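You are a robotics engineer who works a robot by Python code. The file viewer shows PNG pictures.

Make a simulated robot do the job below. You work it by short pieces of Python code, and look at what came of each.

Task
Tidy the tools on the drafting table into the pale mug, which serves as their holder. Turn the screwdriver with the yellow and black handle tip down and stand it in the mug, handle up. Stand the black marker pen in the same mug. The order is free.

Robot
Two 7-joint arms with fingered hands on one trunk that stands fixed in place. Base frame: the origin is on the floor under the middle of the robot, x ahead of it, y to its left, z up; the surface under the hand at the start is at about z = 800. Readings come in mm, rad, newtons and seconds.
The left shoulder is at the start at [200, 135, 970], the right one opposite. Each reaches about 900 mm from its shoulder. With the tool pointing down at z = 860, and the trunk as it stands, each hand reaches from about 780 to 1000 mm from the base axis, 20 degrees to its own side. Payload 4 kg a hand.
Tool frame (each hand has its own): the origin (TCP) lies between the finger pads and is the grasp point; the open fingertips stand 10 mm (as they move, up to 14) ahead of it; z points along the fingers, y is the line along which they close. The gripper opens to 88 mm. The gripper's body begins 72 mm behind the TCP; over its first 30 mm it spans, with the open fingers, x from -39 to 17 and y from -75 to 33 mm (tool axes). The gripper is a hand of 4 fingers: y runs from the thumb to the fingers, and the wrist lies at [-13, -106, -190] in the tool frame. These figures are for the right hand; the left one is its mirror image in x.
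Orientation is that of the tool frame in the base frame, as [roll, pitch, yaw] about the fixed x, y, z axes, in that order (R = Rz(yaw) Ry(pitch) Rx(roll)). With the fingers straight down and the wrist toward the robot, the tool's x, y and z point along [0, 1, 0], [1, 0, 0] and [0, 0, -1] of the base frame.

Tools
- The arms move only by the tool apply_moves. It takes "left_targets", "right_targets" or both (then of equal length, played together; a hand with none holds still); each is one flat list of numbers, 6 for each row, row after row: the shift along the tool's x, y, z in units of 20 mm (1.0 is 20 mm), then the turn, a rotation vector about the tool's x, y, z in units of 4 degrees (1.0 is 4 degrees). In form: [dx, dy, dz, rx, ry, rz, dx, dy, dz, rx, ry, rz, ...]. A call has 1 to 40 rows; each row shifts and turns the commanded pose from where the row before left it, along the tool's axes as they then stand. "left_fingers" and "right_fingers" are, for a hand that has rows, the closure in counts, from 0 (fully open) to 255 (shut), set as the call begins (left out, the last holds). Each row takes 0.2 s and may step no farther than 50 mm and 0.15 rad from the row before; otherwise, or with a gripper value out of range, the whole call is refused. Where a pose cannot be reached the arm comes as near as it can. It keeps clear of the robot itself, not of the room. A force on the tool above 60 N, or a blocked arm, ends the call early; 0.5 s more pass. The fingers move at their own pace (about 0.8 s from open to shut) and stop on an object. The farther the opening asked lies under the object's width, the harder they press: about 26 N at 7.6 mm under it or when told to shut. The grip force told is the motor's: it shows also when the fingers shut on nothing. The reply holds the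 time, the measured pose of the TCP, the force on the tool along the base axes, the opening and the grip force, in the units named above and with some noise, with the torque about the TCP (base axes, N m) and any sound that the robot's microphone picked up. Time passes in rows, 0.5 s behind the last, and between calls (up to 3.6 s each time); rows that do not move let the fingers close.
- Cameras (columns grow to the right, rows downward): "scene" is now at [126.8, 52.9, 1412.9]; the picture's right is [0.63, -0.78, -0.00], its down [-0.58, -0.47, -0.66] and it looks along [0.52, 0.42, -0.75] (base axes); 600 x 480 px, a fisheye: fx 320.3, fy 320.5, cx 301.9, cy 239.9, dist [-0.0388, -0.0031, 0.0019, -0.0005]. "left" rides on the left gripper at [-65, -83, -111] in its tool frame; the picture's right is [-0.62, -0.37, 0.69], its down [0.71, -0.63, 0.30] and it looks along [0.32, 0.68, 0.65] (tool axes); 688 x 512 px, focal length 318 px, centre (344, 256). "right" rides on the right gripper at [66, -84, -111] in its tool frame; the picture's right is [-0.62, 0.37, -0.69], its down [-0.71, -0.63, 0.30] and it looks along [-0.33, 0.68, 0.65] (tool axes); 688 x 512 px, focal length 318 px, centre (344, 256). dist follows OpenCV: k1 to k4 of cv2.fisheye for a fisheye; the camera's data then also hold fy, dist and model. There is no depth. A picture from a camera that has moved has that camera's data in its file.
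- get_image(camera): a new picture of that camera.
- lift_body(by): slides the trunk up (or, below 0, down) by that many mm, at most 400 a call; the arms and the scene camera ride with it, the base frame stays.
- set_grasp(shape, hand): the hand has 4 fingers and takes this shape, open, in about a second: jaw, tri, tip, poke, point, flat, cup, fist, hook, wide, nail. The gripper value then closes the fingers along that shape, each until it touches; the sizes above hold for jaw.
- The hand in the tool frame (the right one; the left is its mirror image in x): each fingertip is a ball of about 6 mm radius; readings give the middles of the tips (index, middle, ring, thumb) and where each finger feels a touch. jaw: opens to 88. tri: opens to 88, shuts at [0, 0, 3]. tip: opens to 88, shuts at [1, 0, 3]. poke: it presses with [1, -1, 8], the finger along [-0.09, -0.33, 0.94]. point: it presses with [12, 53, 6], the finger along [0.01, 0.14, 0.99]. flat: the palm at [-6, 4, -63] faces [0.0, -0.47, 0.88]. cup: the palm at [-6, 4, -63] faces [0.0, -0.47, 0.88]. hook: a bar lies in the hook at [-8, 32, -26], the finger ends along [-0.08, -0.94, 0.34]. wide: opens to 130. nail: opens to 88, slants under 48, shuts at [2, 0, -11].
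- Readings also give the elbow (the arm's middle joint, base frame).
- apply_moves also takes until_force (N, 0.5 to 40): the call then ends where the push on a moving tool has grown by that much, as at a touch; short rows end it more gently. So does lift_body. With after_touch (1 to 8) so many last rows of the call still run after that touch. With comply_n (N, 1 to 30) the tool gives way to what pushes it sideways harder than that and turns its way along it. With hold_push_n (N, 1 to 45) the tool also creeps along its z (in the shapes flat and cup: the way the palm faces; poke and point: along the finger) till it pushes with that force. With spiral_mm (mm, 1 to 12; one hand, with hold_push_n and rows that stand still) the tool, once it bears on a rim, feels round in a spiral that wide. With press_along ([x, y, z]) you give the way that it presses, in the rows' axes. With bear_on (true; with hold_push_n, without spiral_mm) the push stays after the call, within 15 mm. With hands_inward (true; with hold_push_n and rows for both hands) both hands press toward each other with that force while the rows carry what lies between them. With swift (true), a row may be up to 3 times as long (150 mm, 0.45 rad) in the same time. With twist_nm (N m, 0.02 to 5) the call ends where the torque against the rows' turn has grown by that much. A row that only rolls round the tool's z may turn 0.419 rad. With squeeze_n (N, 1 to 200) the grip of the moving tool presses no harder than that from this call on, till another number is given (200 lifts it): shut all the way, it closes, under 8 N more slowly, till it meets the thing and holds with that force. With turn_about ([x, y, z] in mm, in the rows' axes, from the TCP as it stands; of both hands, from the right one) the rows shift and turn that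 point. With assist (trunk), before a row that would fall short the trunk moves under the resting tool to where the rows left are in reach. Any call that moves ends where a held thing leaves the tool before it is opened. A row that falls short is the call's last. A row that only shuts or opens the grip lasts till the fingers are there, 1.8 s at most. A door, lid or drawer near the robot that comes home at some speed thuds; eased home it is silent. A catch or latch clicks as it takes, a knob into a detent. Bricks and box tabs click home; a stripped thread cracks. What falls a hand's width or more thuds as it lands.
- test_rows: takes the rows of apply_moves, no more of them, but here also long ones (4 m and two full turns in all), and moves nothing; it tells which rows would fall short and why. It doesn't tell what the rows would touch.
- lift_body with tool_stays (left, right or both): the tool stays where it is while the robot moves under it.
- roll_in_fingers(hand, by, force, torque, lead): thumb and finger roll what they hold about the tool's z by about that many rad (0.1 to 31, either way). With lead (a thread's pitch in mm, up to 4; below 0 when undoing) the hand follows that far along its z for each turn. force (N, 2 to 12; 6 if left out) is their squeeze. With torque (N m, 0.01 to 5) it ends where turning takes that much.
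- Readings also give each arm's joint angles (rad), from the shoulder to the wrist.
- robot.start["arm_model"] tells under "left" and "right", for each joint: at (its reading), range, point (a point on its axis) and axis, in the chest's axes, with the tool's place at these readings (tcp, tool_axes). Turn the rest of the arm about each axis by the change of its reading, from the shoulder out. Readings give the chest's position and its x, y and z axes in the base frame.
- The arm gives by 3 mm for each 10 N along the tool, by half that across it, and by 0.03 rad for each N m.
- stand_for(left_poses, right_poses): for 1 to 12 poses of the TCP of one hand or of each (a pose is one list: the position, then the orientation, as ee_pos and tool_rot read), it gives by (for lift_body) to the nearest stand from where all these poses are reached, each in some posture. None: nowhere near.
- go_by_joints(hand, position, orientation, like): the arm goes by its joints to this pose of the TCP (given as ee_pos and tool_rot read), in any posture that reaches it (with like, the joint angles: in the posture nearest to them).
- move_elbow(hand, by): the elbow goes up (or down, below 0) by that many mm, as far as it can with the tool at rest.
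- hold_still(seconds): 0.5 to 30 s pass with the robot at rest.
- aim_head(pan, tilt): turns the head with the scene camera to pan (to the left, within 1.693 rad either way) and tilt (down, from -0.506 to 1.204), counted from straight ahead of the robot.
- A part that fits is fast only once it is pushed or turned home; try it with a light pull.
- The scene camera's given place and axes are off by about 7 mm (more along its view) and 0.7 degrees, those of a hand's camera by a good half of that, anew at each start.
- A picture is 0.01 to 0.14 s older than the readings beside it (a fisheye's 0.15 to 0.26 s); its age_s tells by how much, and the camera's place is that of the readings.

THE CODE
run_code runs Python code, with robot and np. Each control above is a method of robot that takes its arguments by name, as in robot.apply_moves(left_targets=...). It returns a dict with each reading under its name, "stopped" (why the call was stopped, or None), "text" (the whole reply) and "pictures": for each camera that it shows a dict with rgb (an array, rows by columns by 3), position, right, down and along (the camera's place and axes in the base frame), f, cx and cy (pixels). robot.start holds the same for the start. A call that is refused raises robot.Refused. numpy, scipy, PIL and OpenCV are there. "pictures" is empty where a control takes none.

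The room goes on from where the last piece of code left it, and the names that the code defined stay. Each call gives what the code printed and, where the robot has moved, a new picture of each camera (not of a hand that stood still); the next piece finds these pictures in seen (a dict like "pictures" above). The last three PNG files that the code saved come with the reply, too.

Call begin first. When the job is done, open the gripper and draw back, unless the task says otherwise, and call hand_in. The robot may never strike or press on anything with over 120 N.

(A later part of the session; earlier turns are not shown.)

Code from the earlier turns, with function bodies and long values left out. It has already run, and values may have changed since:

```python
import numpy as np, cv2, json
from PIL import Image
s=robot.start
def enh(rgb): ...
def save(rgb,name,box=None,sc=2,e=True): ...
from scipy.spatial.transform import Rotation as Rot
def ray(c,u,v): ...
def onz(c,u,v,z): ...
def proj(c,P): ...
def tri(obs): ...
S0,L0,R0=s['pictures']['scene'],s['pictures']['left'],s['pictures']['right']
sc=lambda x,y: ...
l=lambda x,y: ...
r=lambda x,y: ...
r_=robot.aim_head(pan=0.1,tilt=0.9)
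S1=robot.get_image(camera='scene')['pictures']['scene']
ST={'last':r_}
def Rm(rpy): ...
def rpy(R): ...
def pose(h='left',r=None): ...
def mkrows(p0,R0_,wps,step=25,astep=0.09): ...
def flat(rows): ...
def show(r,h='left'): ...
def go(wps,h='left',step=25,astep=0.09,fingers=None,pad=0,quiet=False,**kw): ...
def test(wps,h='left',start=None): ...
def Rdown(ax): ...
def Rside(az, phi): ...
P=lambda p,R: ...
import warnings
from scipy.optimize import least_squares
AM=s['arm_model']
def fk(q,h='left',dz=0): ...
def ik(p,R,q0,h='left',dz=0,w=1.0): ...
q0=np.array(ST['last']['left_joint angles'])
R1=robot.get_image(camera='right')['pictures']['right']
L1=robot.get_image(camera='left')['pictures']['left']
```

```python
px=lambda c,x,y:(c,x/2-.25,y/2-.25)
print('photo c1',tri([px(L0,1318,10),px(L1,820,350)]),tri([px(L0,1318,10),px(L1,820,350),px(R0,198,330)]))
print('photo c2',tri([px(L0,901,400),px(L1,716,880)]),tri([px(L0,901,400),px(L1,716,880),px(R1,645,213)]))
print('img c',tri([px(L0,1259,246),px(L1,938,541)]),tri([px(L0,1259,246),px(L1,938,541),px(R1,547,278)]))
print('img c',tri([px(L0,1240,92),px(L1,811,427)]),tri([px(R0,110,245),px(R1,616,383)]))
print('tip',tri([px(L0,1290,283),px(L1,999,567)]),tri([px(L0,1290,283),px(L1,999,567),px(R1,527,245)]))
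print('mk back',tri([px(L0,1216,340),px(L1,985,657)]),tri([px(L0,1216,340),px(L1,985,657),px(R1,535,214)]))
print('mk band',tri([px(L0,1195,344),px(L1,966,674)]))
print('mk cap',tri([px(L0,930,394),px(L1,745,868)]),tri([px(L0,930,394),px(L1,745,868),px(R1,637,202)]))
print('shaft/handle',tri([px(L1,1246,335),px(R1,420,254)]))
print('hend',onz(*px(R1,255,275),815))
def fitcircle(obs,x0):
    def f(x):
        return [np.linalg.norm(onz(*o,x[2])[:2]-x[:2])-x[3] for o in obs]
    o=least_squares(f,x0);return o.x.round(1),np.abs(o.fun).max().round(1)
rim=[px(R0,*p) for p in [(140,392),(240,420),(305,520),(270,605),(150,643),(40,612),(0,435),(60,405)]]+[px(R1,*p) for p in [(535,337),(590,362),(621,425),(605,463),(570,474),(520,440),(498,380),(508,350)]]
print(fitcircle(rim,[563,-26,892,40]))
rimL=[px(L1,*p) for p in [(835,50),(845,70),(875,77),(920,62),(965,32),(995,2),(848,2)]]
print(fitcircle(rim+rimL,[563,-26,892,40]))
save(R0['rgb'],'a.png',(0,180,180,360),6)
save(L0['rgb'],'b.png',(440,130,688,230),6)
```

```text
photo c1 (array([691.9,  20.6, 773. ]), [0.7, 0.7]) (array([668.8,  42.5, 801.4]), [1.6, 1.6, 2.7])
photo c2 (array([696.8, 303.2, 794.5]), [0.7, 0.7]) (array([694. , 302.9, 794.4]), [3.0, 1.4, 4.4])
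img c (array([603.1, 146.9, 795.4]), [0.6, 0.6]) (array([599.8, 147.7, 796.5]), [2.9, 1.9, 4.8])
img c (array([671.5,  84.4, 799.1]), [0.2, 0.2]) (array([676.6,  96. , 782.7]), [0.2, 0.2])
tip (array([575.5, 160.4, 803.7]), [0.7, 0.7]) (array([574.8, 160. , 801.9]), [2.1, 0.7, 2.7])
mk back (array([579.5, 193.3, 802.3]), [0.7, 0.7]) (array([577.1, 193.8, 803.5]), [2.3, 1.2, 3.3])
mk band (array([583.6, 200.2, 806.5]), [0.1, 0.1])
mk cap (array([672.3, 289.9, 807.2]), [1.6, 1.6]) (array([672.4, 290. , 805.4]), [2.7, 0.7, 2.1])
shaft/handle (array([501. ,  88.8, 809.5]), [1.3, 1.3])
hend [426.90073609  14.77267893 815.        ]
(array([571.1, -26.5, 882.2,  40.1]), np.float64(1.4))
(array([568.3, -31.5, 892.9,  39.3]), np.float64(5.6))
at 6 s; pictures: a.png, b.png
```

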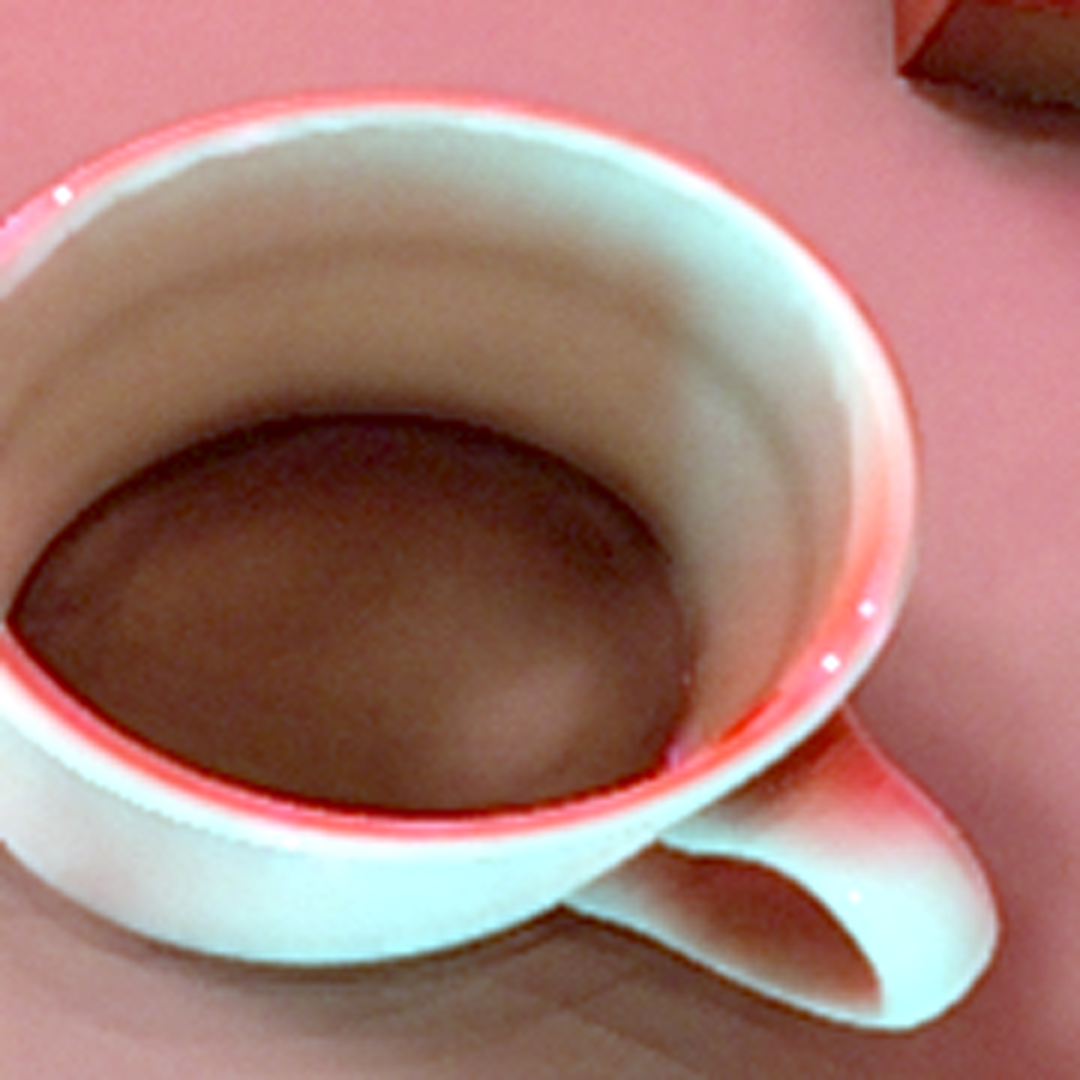

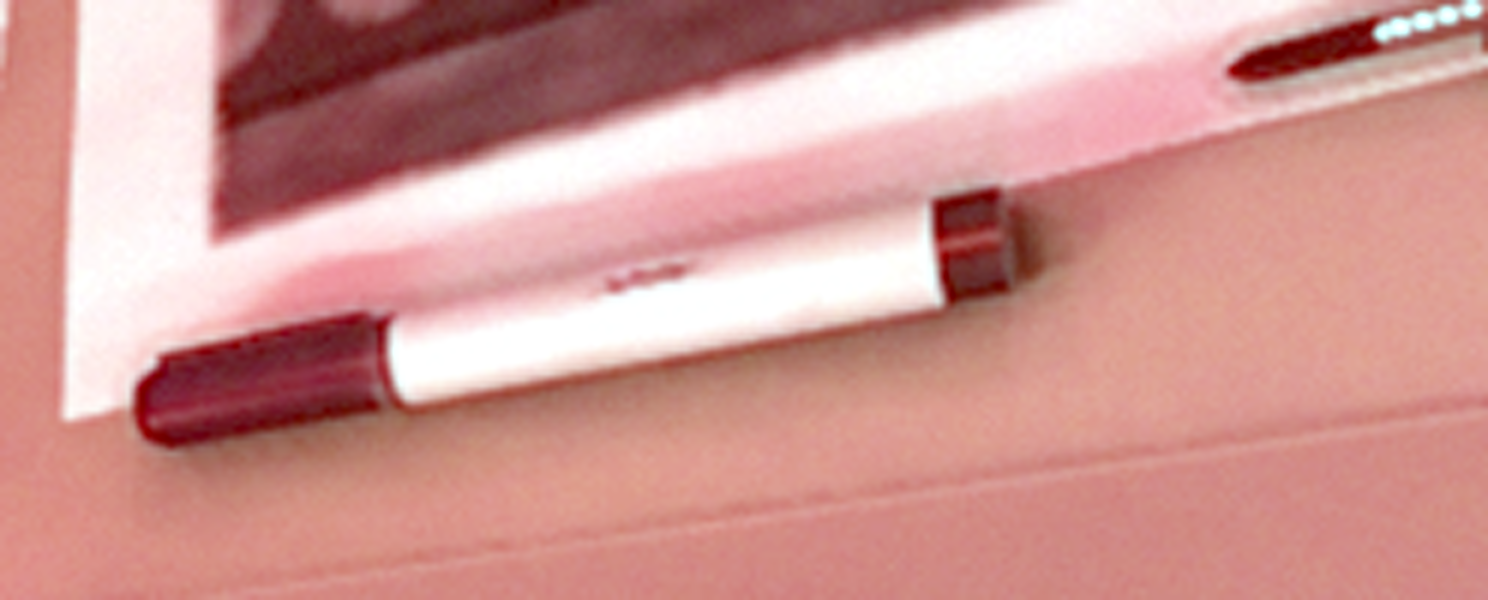

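```python
bot=[(R0,x/6,180+y/6) for x,y in [(10,610),(100,490),(220,430),(380,412),(540,455),(660,560),(695,680)]]
for z in (805,815,830): print(z,np.round([np.linalg.norm(onz(*b,z)[:2]-[571,-26.5]) for b in bot],1))
mA=np.array([578,195,808.]);mB=np.array([673,291,808.]);ma=(mB-mA)/np.linalg.norm(mB-mA)
g=mA+14*ma
r1=go([([g[0],g[1],855],Rdown(45.3))],fingers=140,step=15,pad=2)
L2=robot.get_image(camera='left')['pictures']['left']
def mark(c,pts,name,box=None,sc=2):
    a=enh(c['rgb']); 
    x0,y0=(box[:2] if box else (0,0))
    if box: a=a[box[1]:box[3],box[0]:box[2]]
    a=np.ascontiguousarray(cv2.resize(a,None,fx=sc,fy=sc,interpolation=cv2.INTER_CUBIC))
    for p in pts:
        u=proj(c,p); cv2.circle(a,(int((u[0]+.5-x0)*sc),int((u[1]+.5-y0)*sc)),4,(0,255,0),-1)
    Image.fromarray(a).save(name)
def tips(h='left'):
    p,R=pose(h); return [p+R@np.array(t) for t in ST['last'][h+'_fingertips']]
mark(L2,[mA,mB,g]+tips(),'b.png')
print(np.round(tips(),1))
```

```text
805 [34.8 33.6 32.3 30.5 29.  29.6 32.5]
815 [34.4 32.  29.7 27.2 25.5 27.1 31.3]
830 [34.2 30.  26.3 22.3 20.3 23.7 30. ]
stopped None | t 8.8
  ee_pos [587.4, 204.8, 853.0]
  tool_rot [3.141, 0.002, 0.786]
  force [0.6, 1.0, -0.5]
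  moment [0.02, -0.01, 0.0]
  grip_width 39.0
  finger_force 0.1
  fingertips [[-4.9, 25.4, 4.1], [9.5, 26.2, 3.0], [22.7, 26.3, -0.7], [-0.6, -25.7, 1.5]]
  joint angles [0.632, 0.349, 0.209, 2.246, 1.093, 0.609, -2.166]
  elbow [329.7, 222.1, 1296.7]
  * left joints allow a turn about the tool's z of: [3.142, -0.524]
[[601.9 183.4 848.9]
 [612.6 193.  850. ]
 [622.1 202.3 853.7]
 [568.8 222.5 851.5]]
at 9 s; pictures: scene, left, b.png
```

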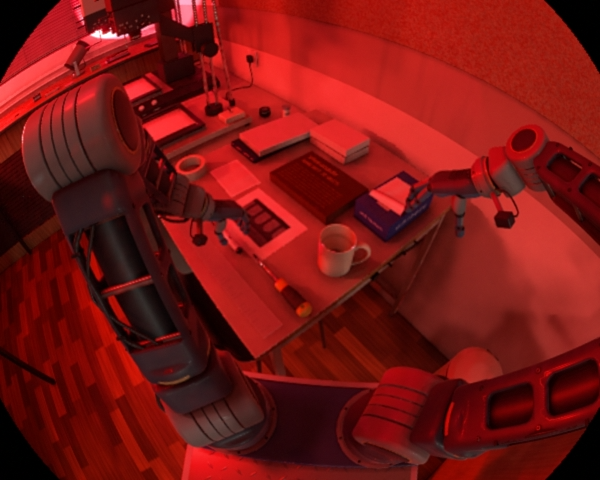

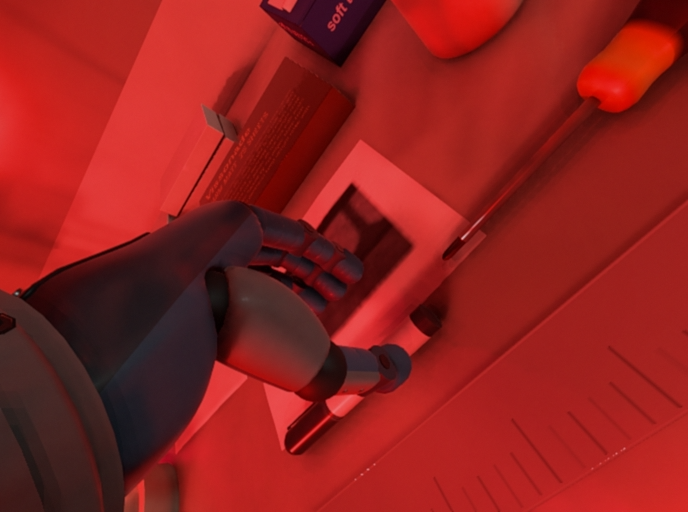

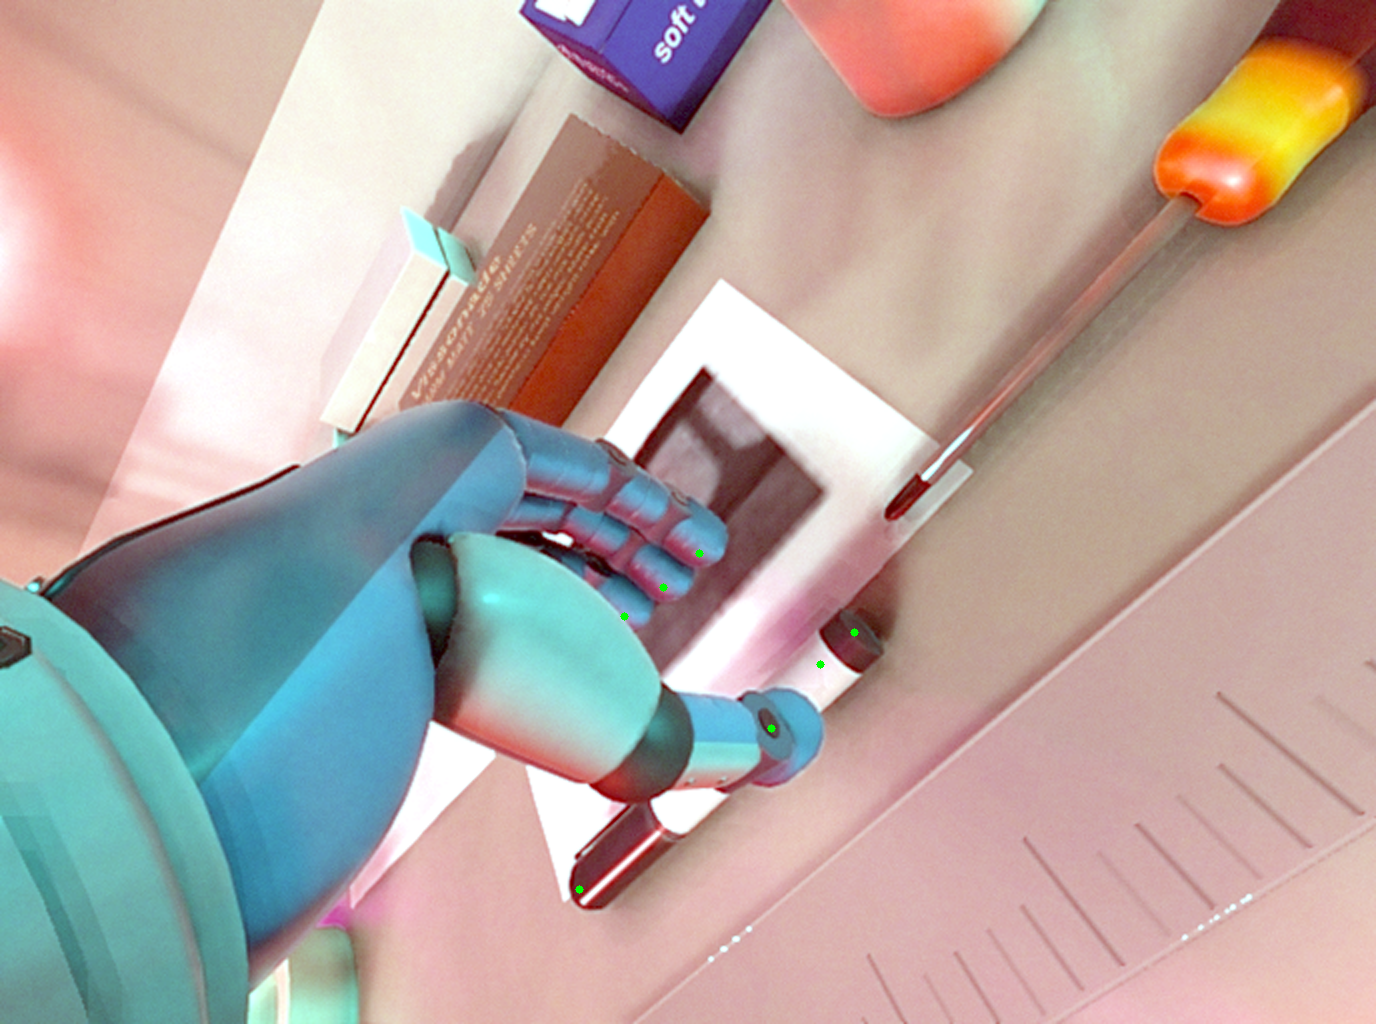

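```python
g=mA+17*ma+np.array([-.7,.7,0])
r1=go([([g[0],g[1],824],Rdown(45.3))],step=10,until_force=4,quiet=True); print(r1['left_ee_pos'],r1['stopped'])
r1=go([([g[0],g[1],804],Rdown(45.3))],step=1.5,until_force=2.5)
L3=robot.get_image(camera='left')['pictures']['left']
R3=robot.get_image(camera='right')['pictures']['right']
mark(L3,[mA,mB,g]+tips(),'b.png',(240,180,520,460),4)
mark(R3,[mA,mB],'c.png',(230,40,370,150),8)
```

```text
[587.4, 208.5, 824.4] None
stopped stopped in row 12 (left hand): the force on the tool changed by as much as was asked; the commanded pose now lies on the row's line, as far along as the tool got | t 13.3
  ee_pos [589.8, 209.2, 809.8]
  tool_rot [3.141, 0.003, 0.794]
  force [-0.6, -0.8, 0.5]
  moment [0.0, 0.01, -0.01]
  grip_width 39.0
  finger_force 0.0
  fingertips [[-4.9, 25.4, 4.1], [9.5, 26.2, 3.0], [22.7, 26.3, -0.7], [-0.6, -25.7, 1.5]]
  joint angles [0.668, 0.469, 0.25, 2.258, 1.232, 0.527, -2.358]
  elbow [359.8, 250.1, 1273.1]
  * left joints allow a turn about the tool's z of: [3.316, -0.873]
  * stopped in row 12 (left hand): the force on the tool changed by as much as was asked; the commanded pose now lies on the row's line, as far along as the tool got
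at 13 s; pictures: scene, left, b.png, c.png
```

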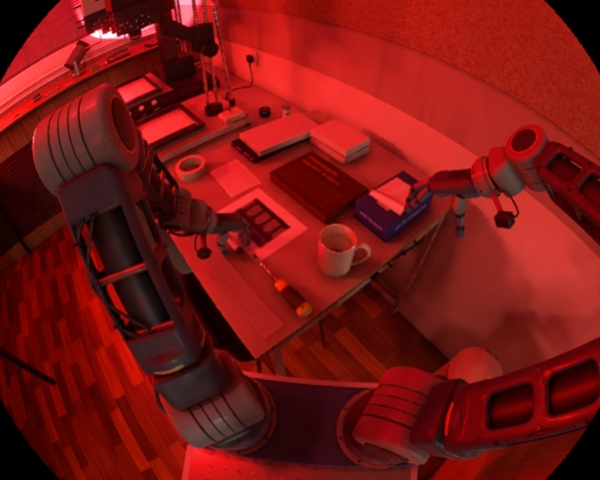

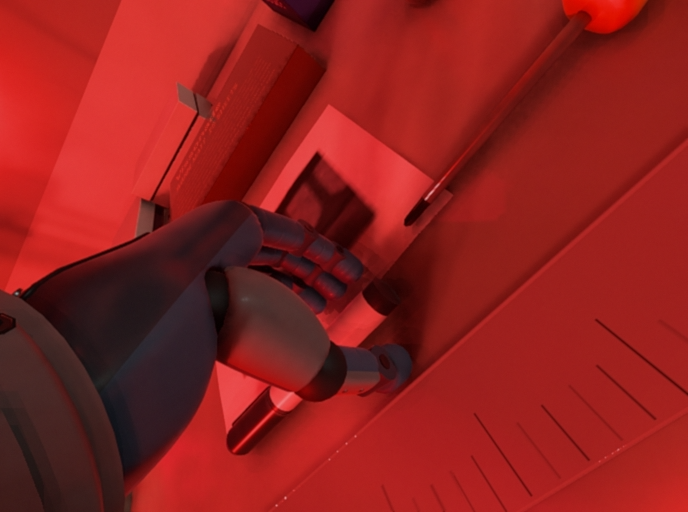

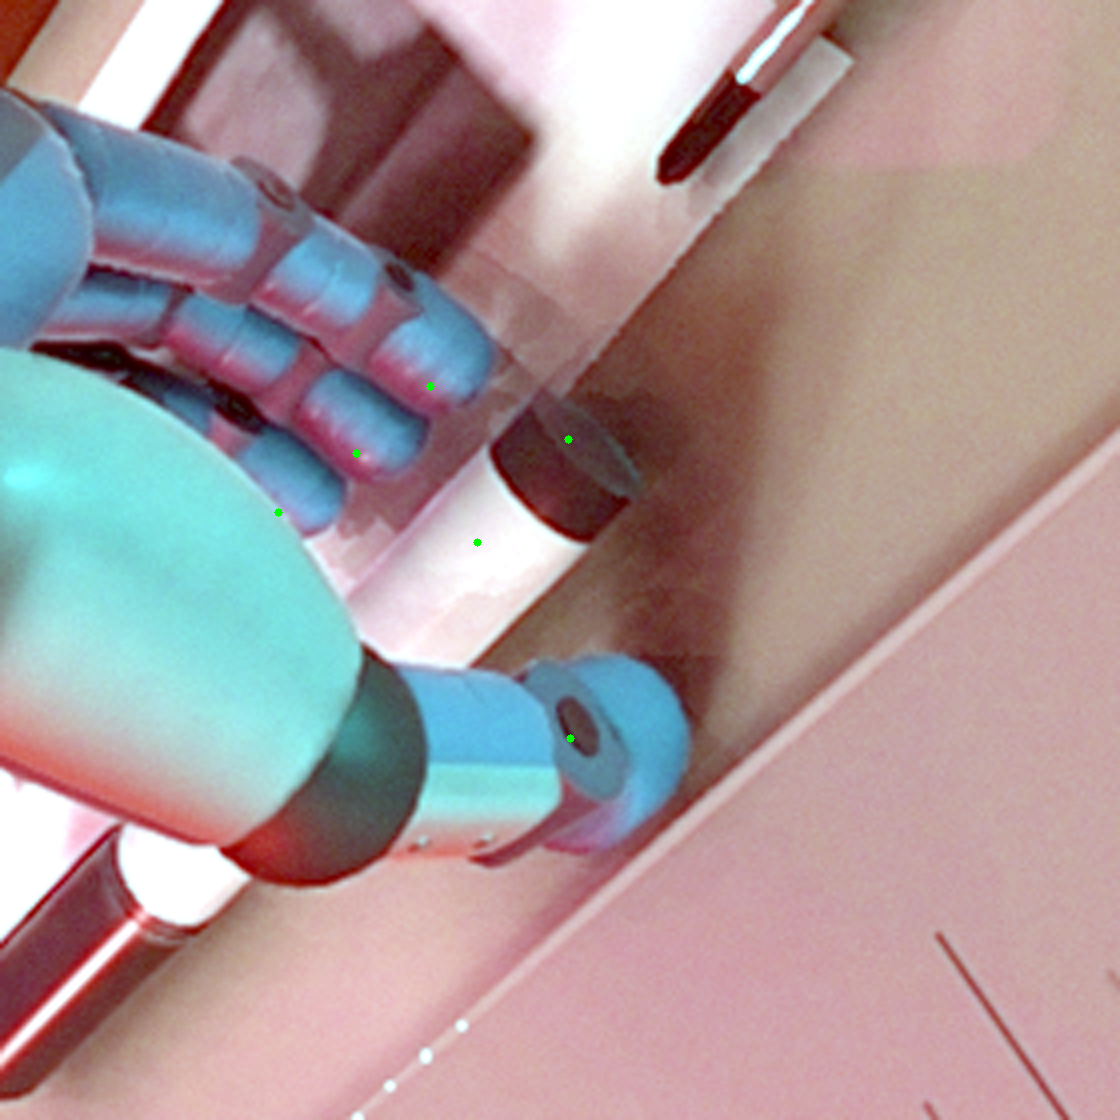

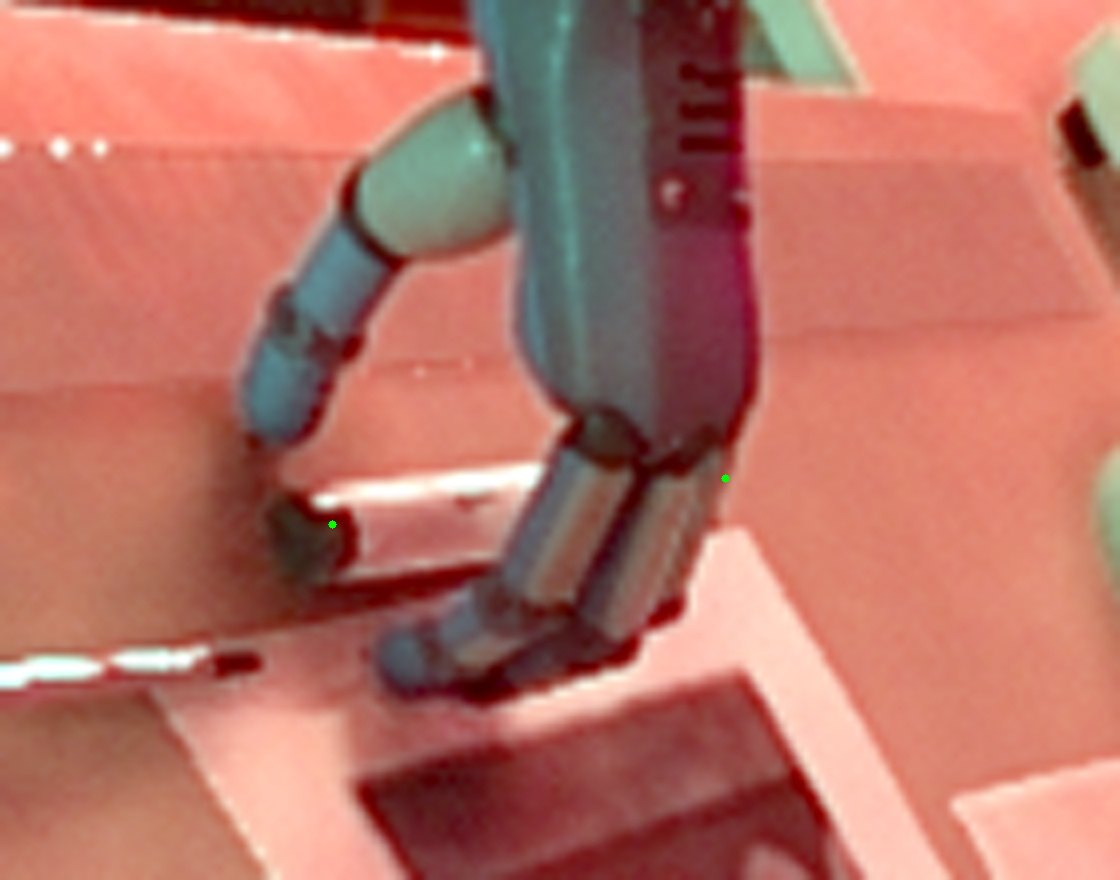

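```python
r1=robot.apply_moves(left_targets=[0,0,-0.03,0,0,0]); ST['last']=r1
r1=robot.apply_moves(left_targets=[0]*6*6,left_fingers=255,squeeze_n=12); ST['last']=r1; show(r1)
print(r1['text'])
L4=robot.get_image(camera='left')['pictures']['left']
mark(L4,[mA,mB,g]+tips(),'b.png',(200,180,520,480),4)
```

```text
stopped None | t 15.8
  ee_pos [589.6, 209.3, 810.1]
  tool_rot [3.141, 0.003, 0.794]
  force [-0.4, -0.2, 1.2]
  moment [-0.01, 0.0, 0.02]
  grip_width 7.0
  finger_force 12.0
  fingertips [[-5.2, 7.6, 4.1], [10.1, 6.6, 3.0], [23.0, 3.6, 0.8], [-2.4, -17.0, 3.2]]
  joint angles [0.668, 0.469, 0.25, 2.258, 1.23, 0.527, -2.356]
  elbow [359.8, 250.1, 1273.1]
  * left_touch: [[-5.8, 4.5, 2.8], [9.6, 2.4, 2.8], [22.5, -0.1, 1.0], [-1.2, -12.7, 2.9]]
  * left joints allow a turn about the tool's z of: [3.316, -0.873]
time_s: 15.8
left_ee_pos: [589.6, 209.3, 810.1]
left_tool_rot: [3.141, 0.003, 0.794]
left_force: [-0.4, -0.2, 1.2]
left_mean force: [0.13, -0.06, 0.83]
left_moment: [-0.01, 0.0, 0.02]
left_grip_width: 7.0
left_finger_force: 12.0
left_shape: jaw
left_fingertips: [[-5.2, 7.6, 4.1], [10.1, 6.6, 3.0], [23.0, 3.6, 0.8], [-2.4, -17.0, 3.2]]
left_touch: [[-5.8, 4.5, 2.8], [9.6, 2.4, 2.8], [22.5, -0.1, 1.0], [-1.2, -12.7, 2.9]]
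left_joint angles: [0.668, 0.469, 0.25, 2.258, 1.23, 0.527, -2.356]
left_elbow: [359.8, 250.1, 1273.1]
right_ee_pos: [520.1, -189.3, 1030.3]
right_tool_rot: [-3.14, 0.002, 2.614]
right_force: [0.7, 0.3, 0.3]
right_mean force: [0.13, -0.06, -0.11]
right_moment: [0.0, -0.01, -0.01]
right_grip_width: 87.5
right_finger_force: 0.1
right_shape: jaw
right_fingertips: [[5.6, 49.2, 2.6], [-8.7, 50.0, 2.7], [-22.3, 50.4, -0.2], [-0.2, -50.0, 1.1]]
right_joint angles: [-1.126, -0.497, -1.255, 2.107, 0.152, 0.946, -1.271]
right_elbow: [162.6, -296.9, 1290.3]
left joints allow a turn about the tool's z of: [3.316, -0.873]
trunk travel left (down, up): [-425.0, 345.0]
chest position: [201.6, 0.2, 970.6]
chest axes: [[1.0, 0.0, -0.0012], [0.0, 1.0, 0.0], [0.0012, 0.0, 1.0]]
head pan, tilt: [0.099, 0.899]
at 16 s; pictures: scene, left, b.png
```

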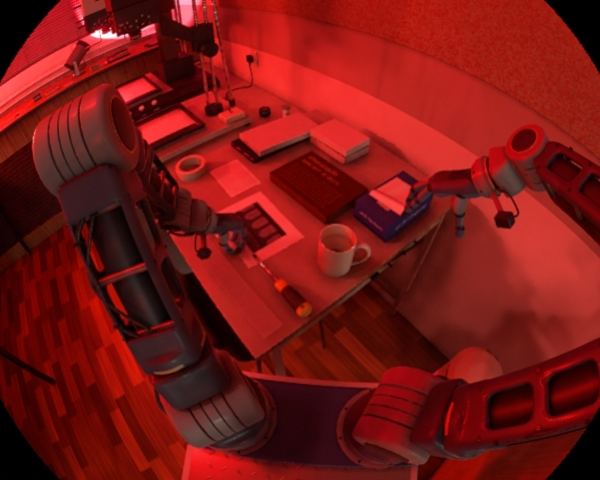

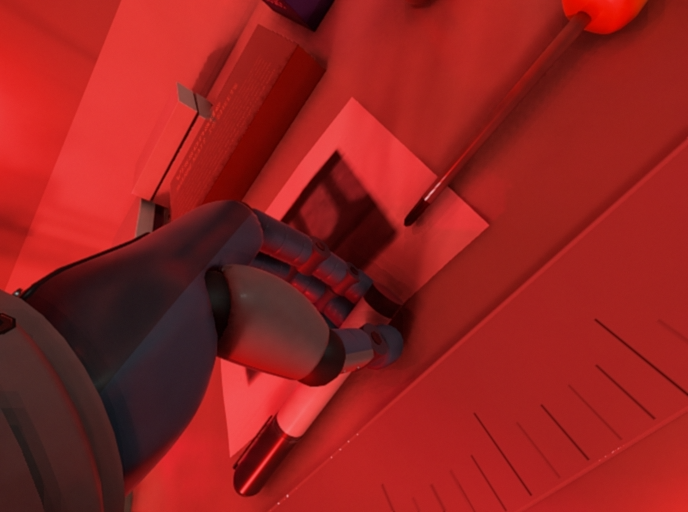

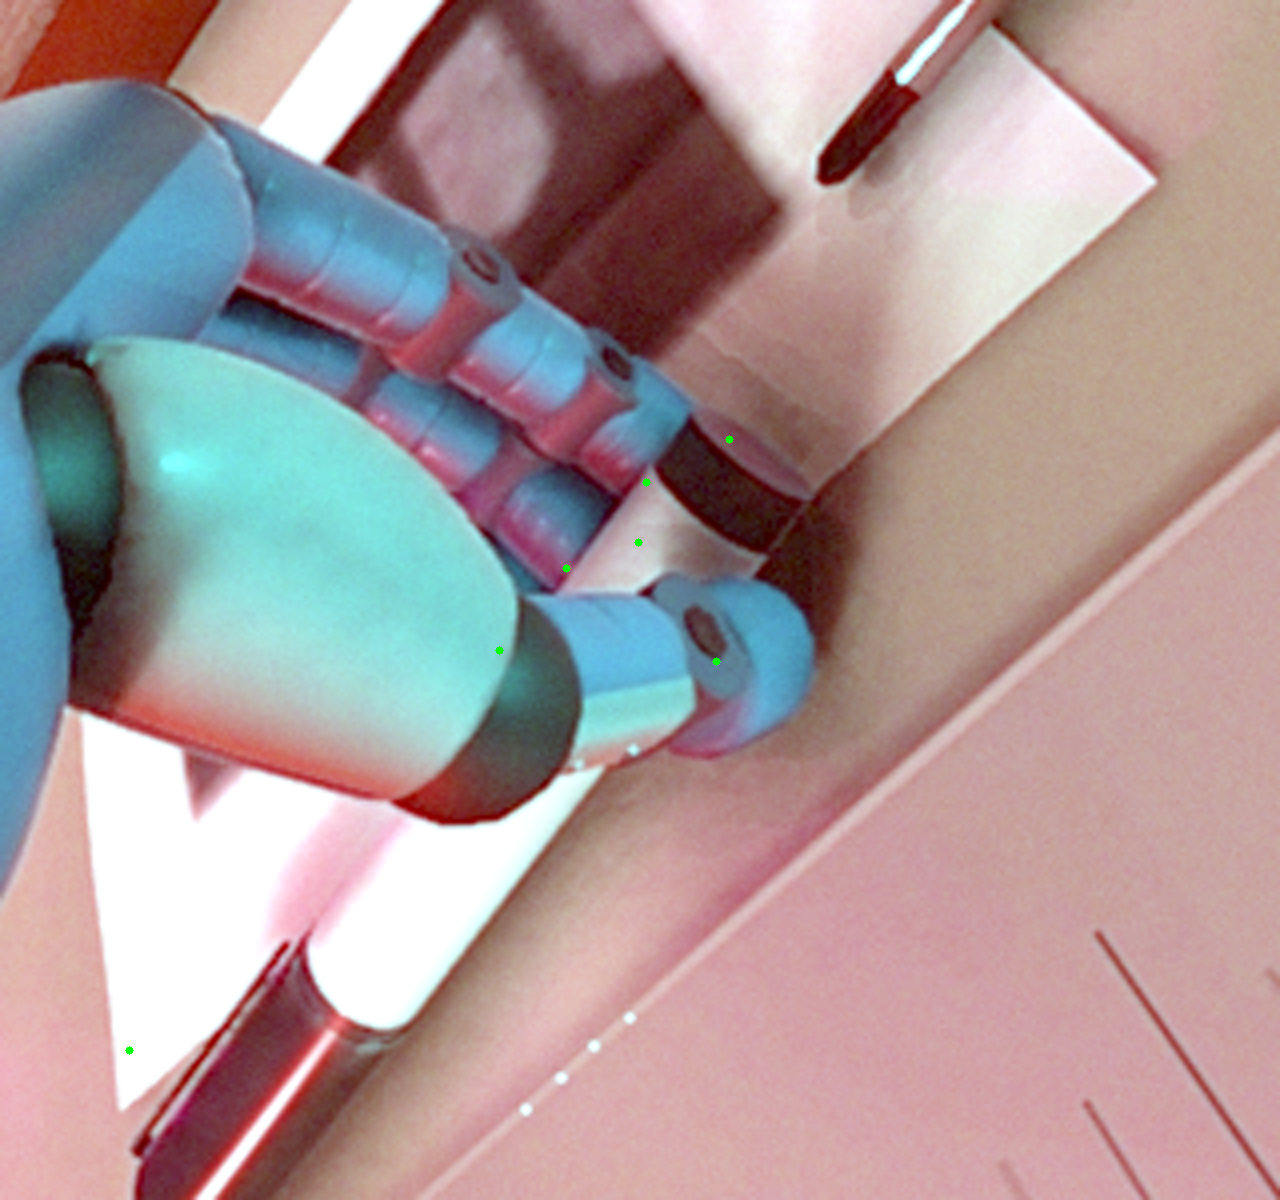

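```python
for nm,a,b in [('c1',(L3,330,105),(L4,353,97)),('c2',(L3,452.5,195),(L4,489,225.5)),('c3',(L2,282,451),(L4,230,457.5))]:
    print(nm,onz(*a,800).round(1),onz(*b,800).round(1))
p,R=pose()
r1=go([(p+[0,0,20],R)],step=4,quiet=True)
r1=go([(p+[0,0,110],R)],step=12,pad=2)
L5=robot.get_image(camera='left')['pictures']['left']
R5=robot.get_image(camera='right')['pictures']['right']
save(L5['rgb'],'b.png',None,2); save(R5['rgb'],'c.png',(230,0,450,220),5)
```

```text
c1 [666.7  45.8 800. ] [640.1  51.1 800. ]
c2 [552.6 148.4 800. ] [535.1 165.5 800. ]
c3 [689.1 301.3 800. ] [684.2 304.1 800. ]
stopped None | t 19.2
  ee_pos [590.1, 210.9, 921.1]
  tool_rot [3.141, 0.003, 0.794]
  force [-0.2, 0.1, -0.3]
  moment [0.0, 0.02, 0.01]
  grip_width 6.1
  finger_force 12.0
  fingertips [[-7.0, 6.9, 4.3], [9.0, 5.8, 3.7], [22.7, 5.5, 1.7], [-2.0, -17.1, 3.6]]
  joint angles [0.606, 0.209, 0.162, 2.166, 0.908, 0.754, -1.906]
  elbow [293.9, 192.1, 1314.8]
  * left_touch: [[-6.5, 4.5, 3.5], [9.1, 2.0, 3.2], [21.0, 0.9, 1.6], [-0.1, -13.5, 2.6]]
  * left joints allow a turn about the tool's z of: [2.967, -0.873]
at 19 s; pictures: scene, left, b.png, c.png
```

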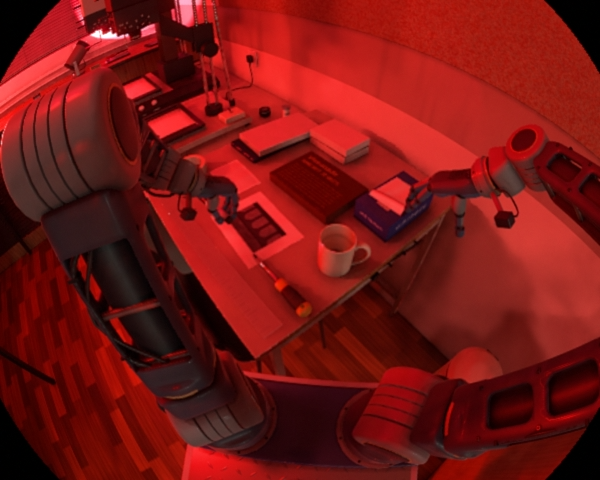

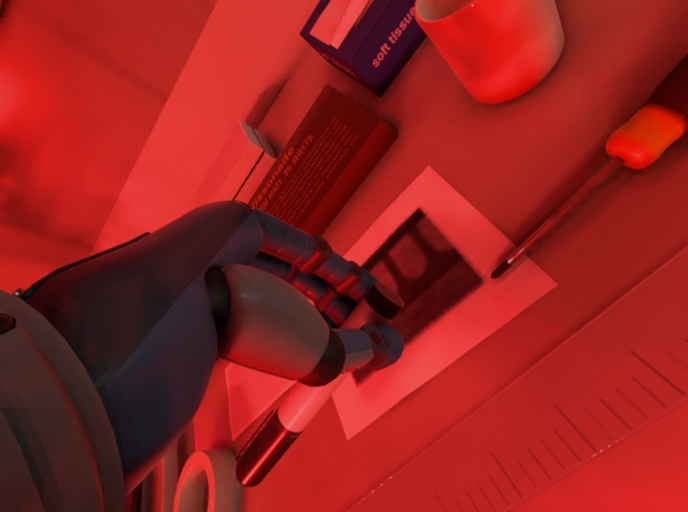

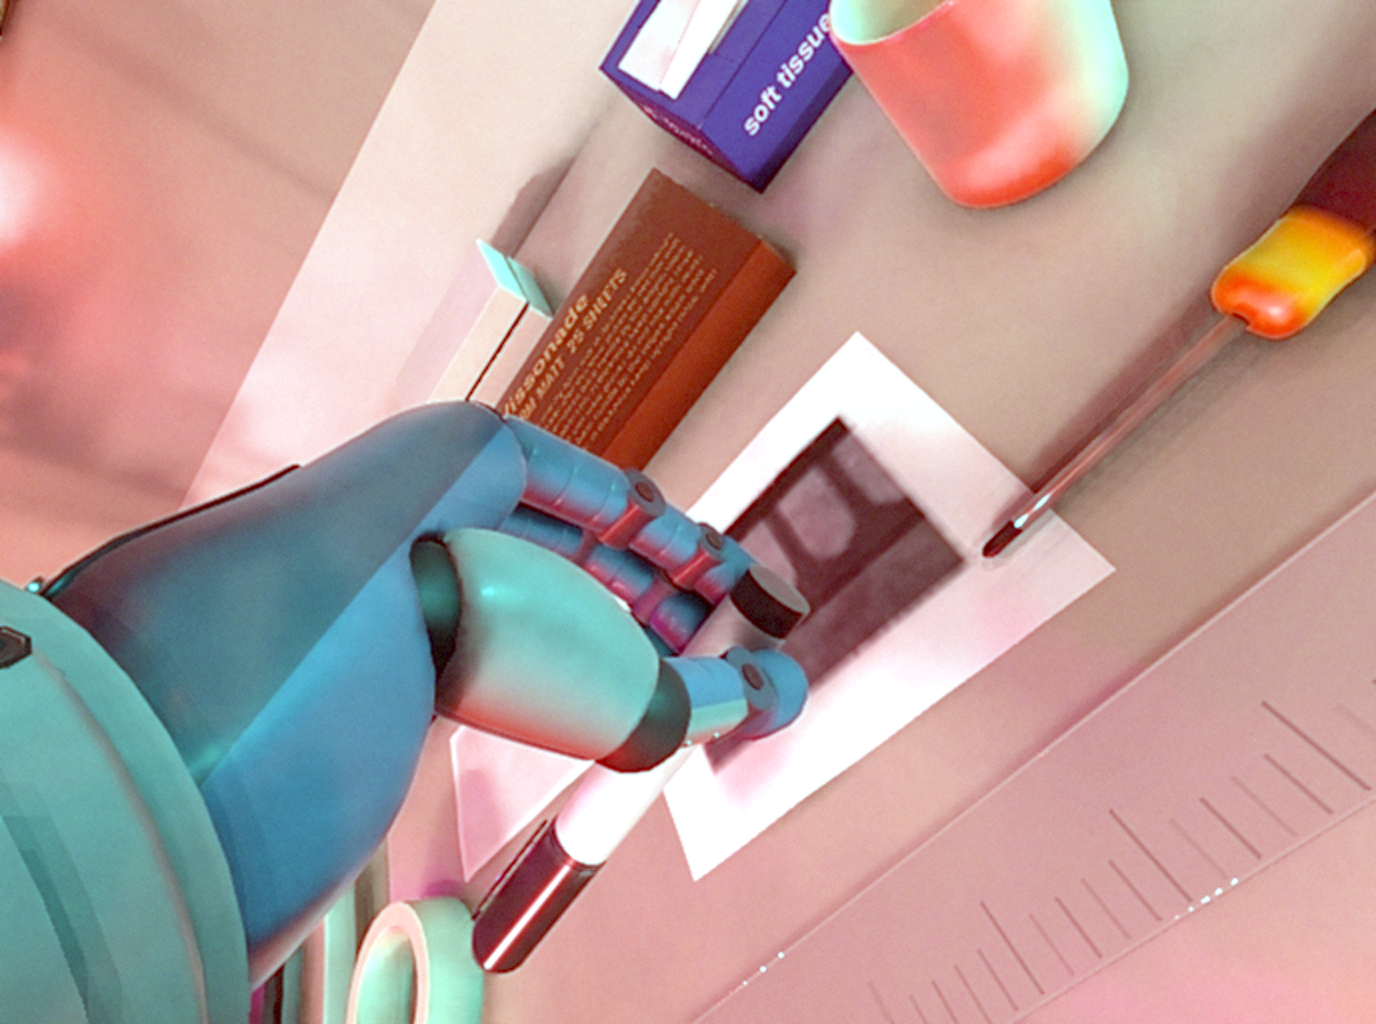

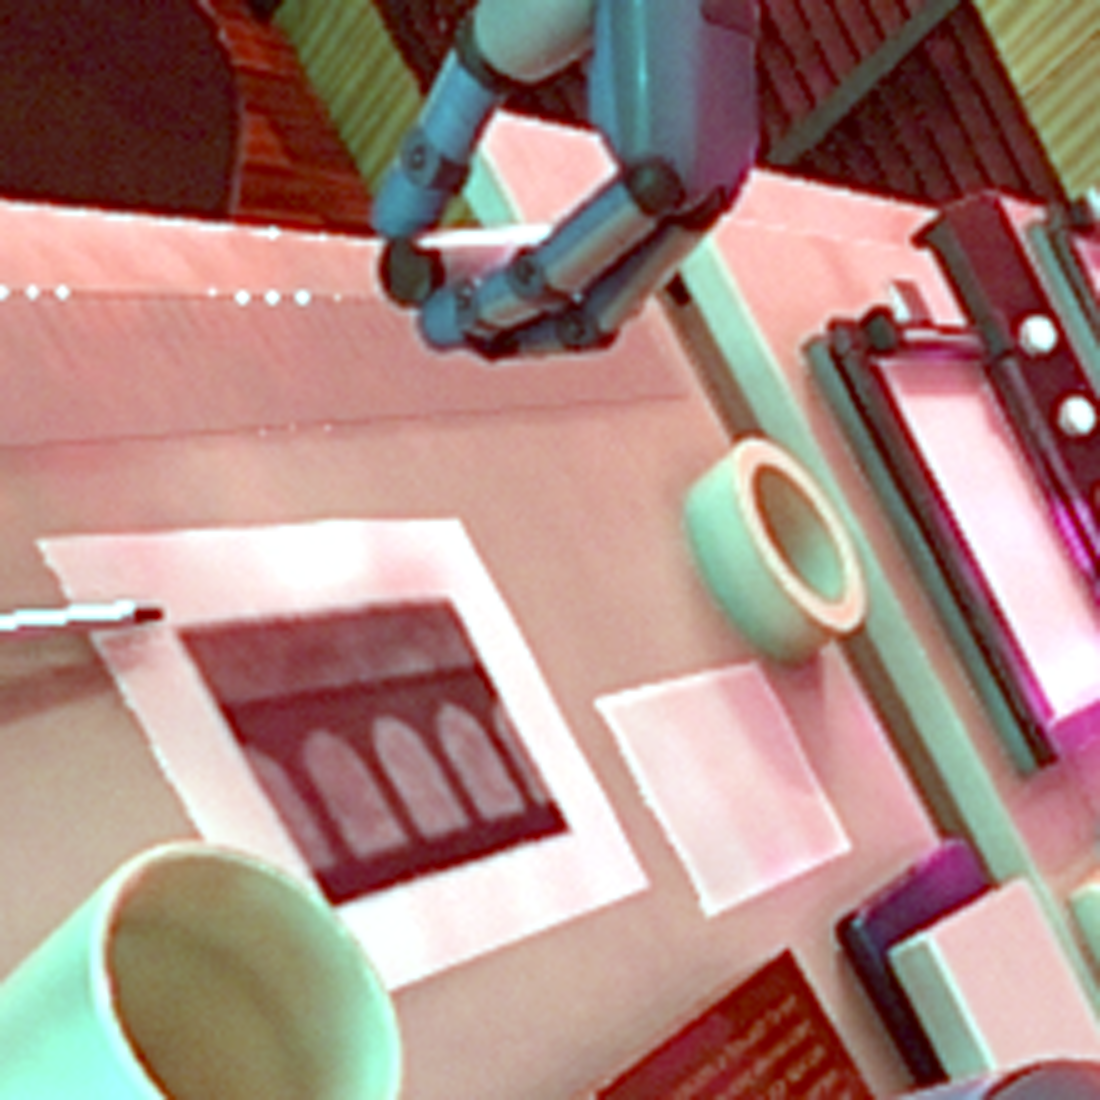

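```python
wp=[([590,190,1040],Rdown(45.3)),([580,40,1045],Rside(-100,15))]
test(wp)
r1=go(wp,step=15,astep=0.06,pad=2)
L6=robot.get_image(camera='left')['pictures']['left']
R6=robot.get_image(camera='right')['pictures']['right']
S6=robot.get_image(camera='scene')['pictures']['scene']
save(L6['rgb'],'b.png',None,2); save(R6['rgb'],'c.png',None,2); save(S6['rgb'],'a.png',(220,130,420,310),5)
```

```text
9 every row is in reach
left fingertips at the last pose, as now bent (base frame): [[586.0, 34.0, 1050.0], [586.0, 39.0, 1035.0], [586.0, 44.0, 1022.0], [563.0, 40.0, 1044.0]]
stopped None | t 26.3
  ee_pos [580.1, 40.6, 1043.7]
  tool_rot [-3.141, 1.313, 1.397]
  force [0.3, -0.4, 0.1]
  moment [-0.03, -0.01, 0.0]
  grip_width 6.0
  finger_force 11.6
  fingertips [[-7.0, 6.9, 4.3], [9.0, 5.8, 3.7], [22.7, 5.5, 1.7], [-2.0, -17.1, 3.6]]
  joint angles [0.531, 0.199, 0.211, 2.313, 1.555, 1.276, -1.079]
  elbow [296.8, 182.4, 1318.3]
  * left_touch: [[-7.7, 3.3, 3.3], [8.6, 1.8, 2.8], [22.0, 0.6, 1.0], [-1.3, -12.8, 3.4]]
  * left joints allow a turn about the tool's z of: [4.014, -3.491]
at 26 s; pictures: scene, left, b.png, c.png, a.png
```

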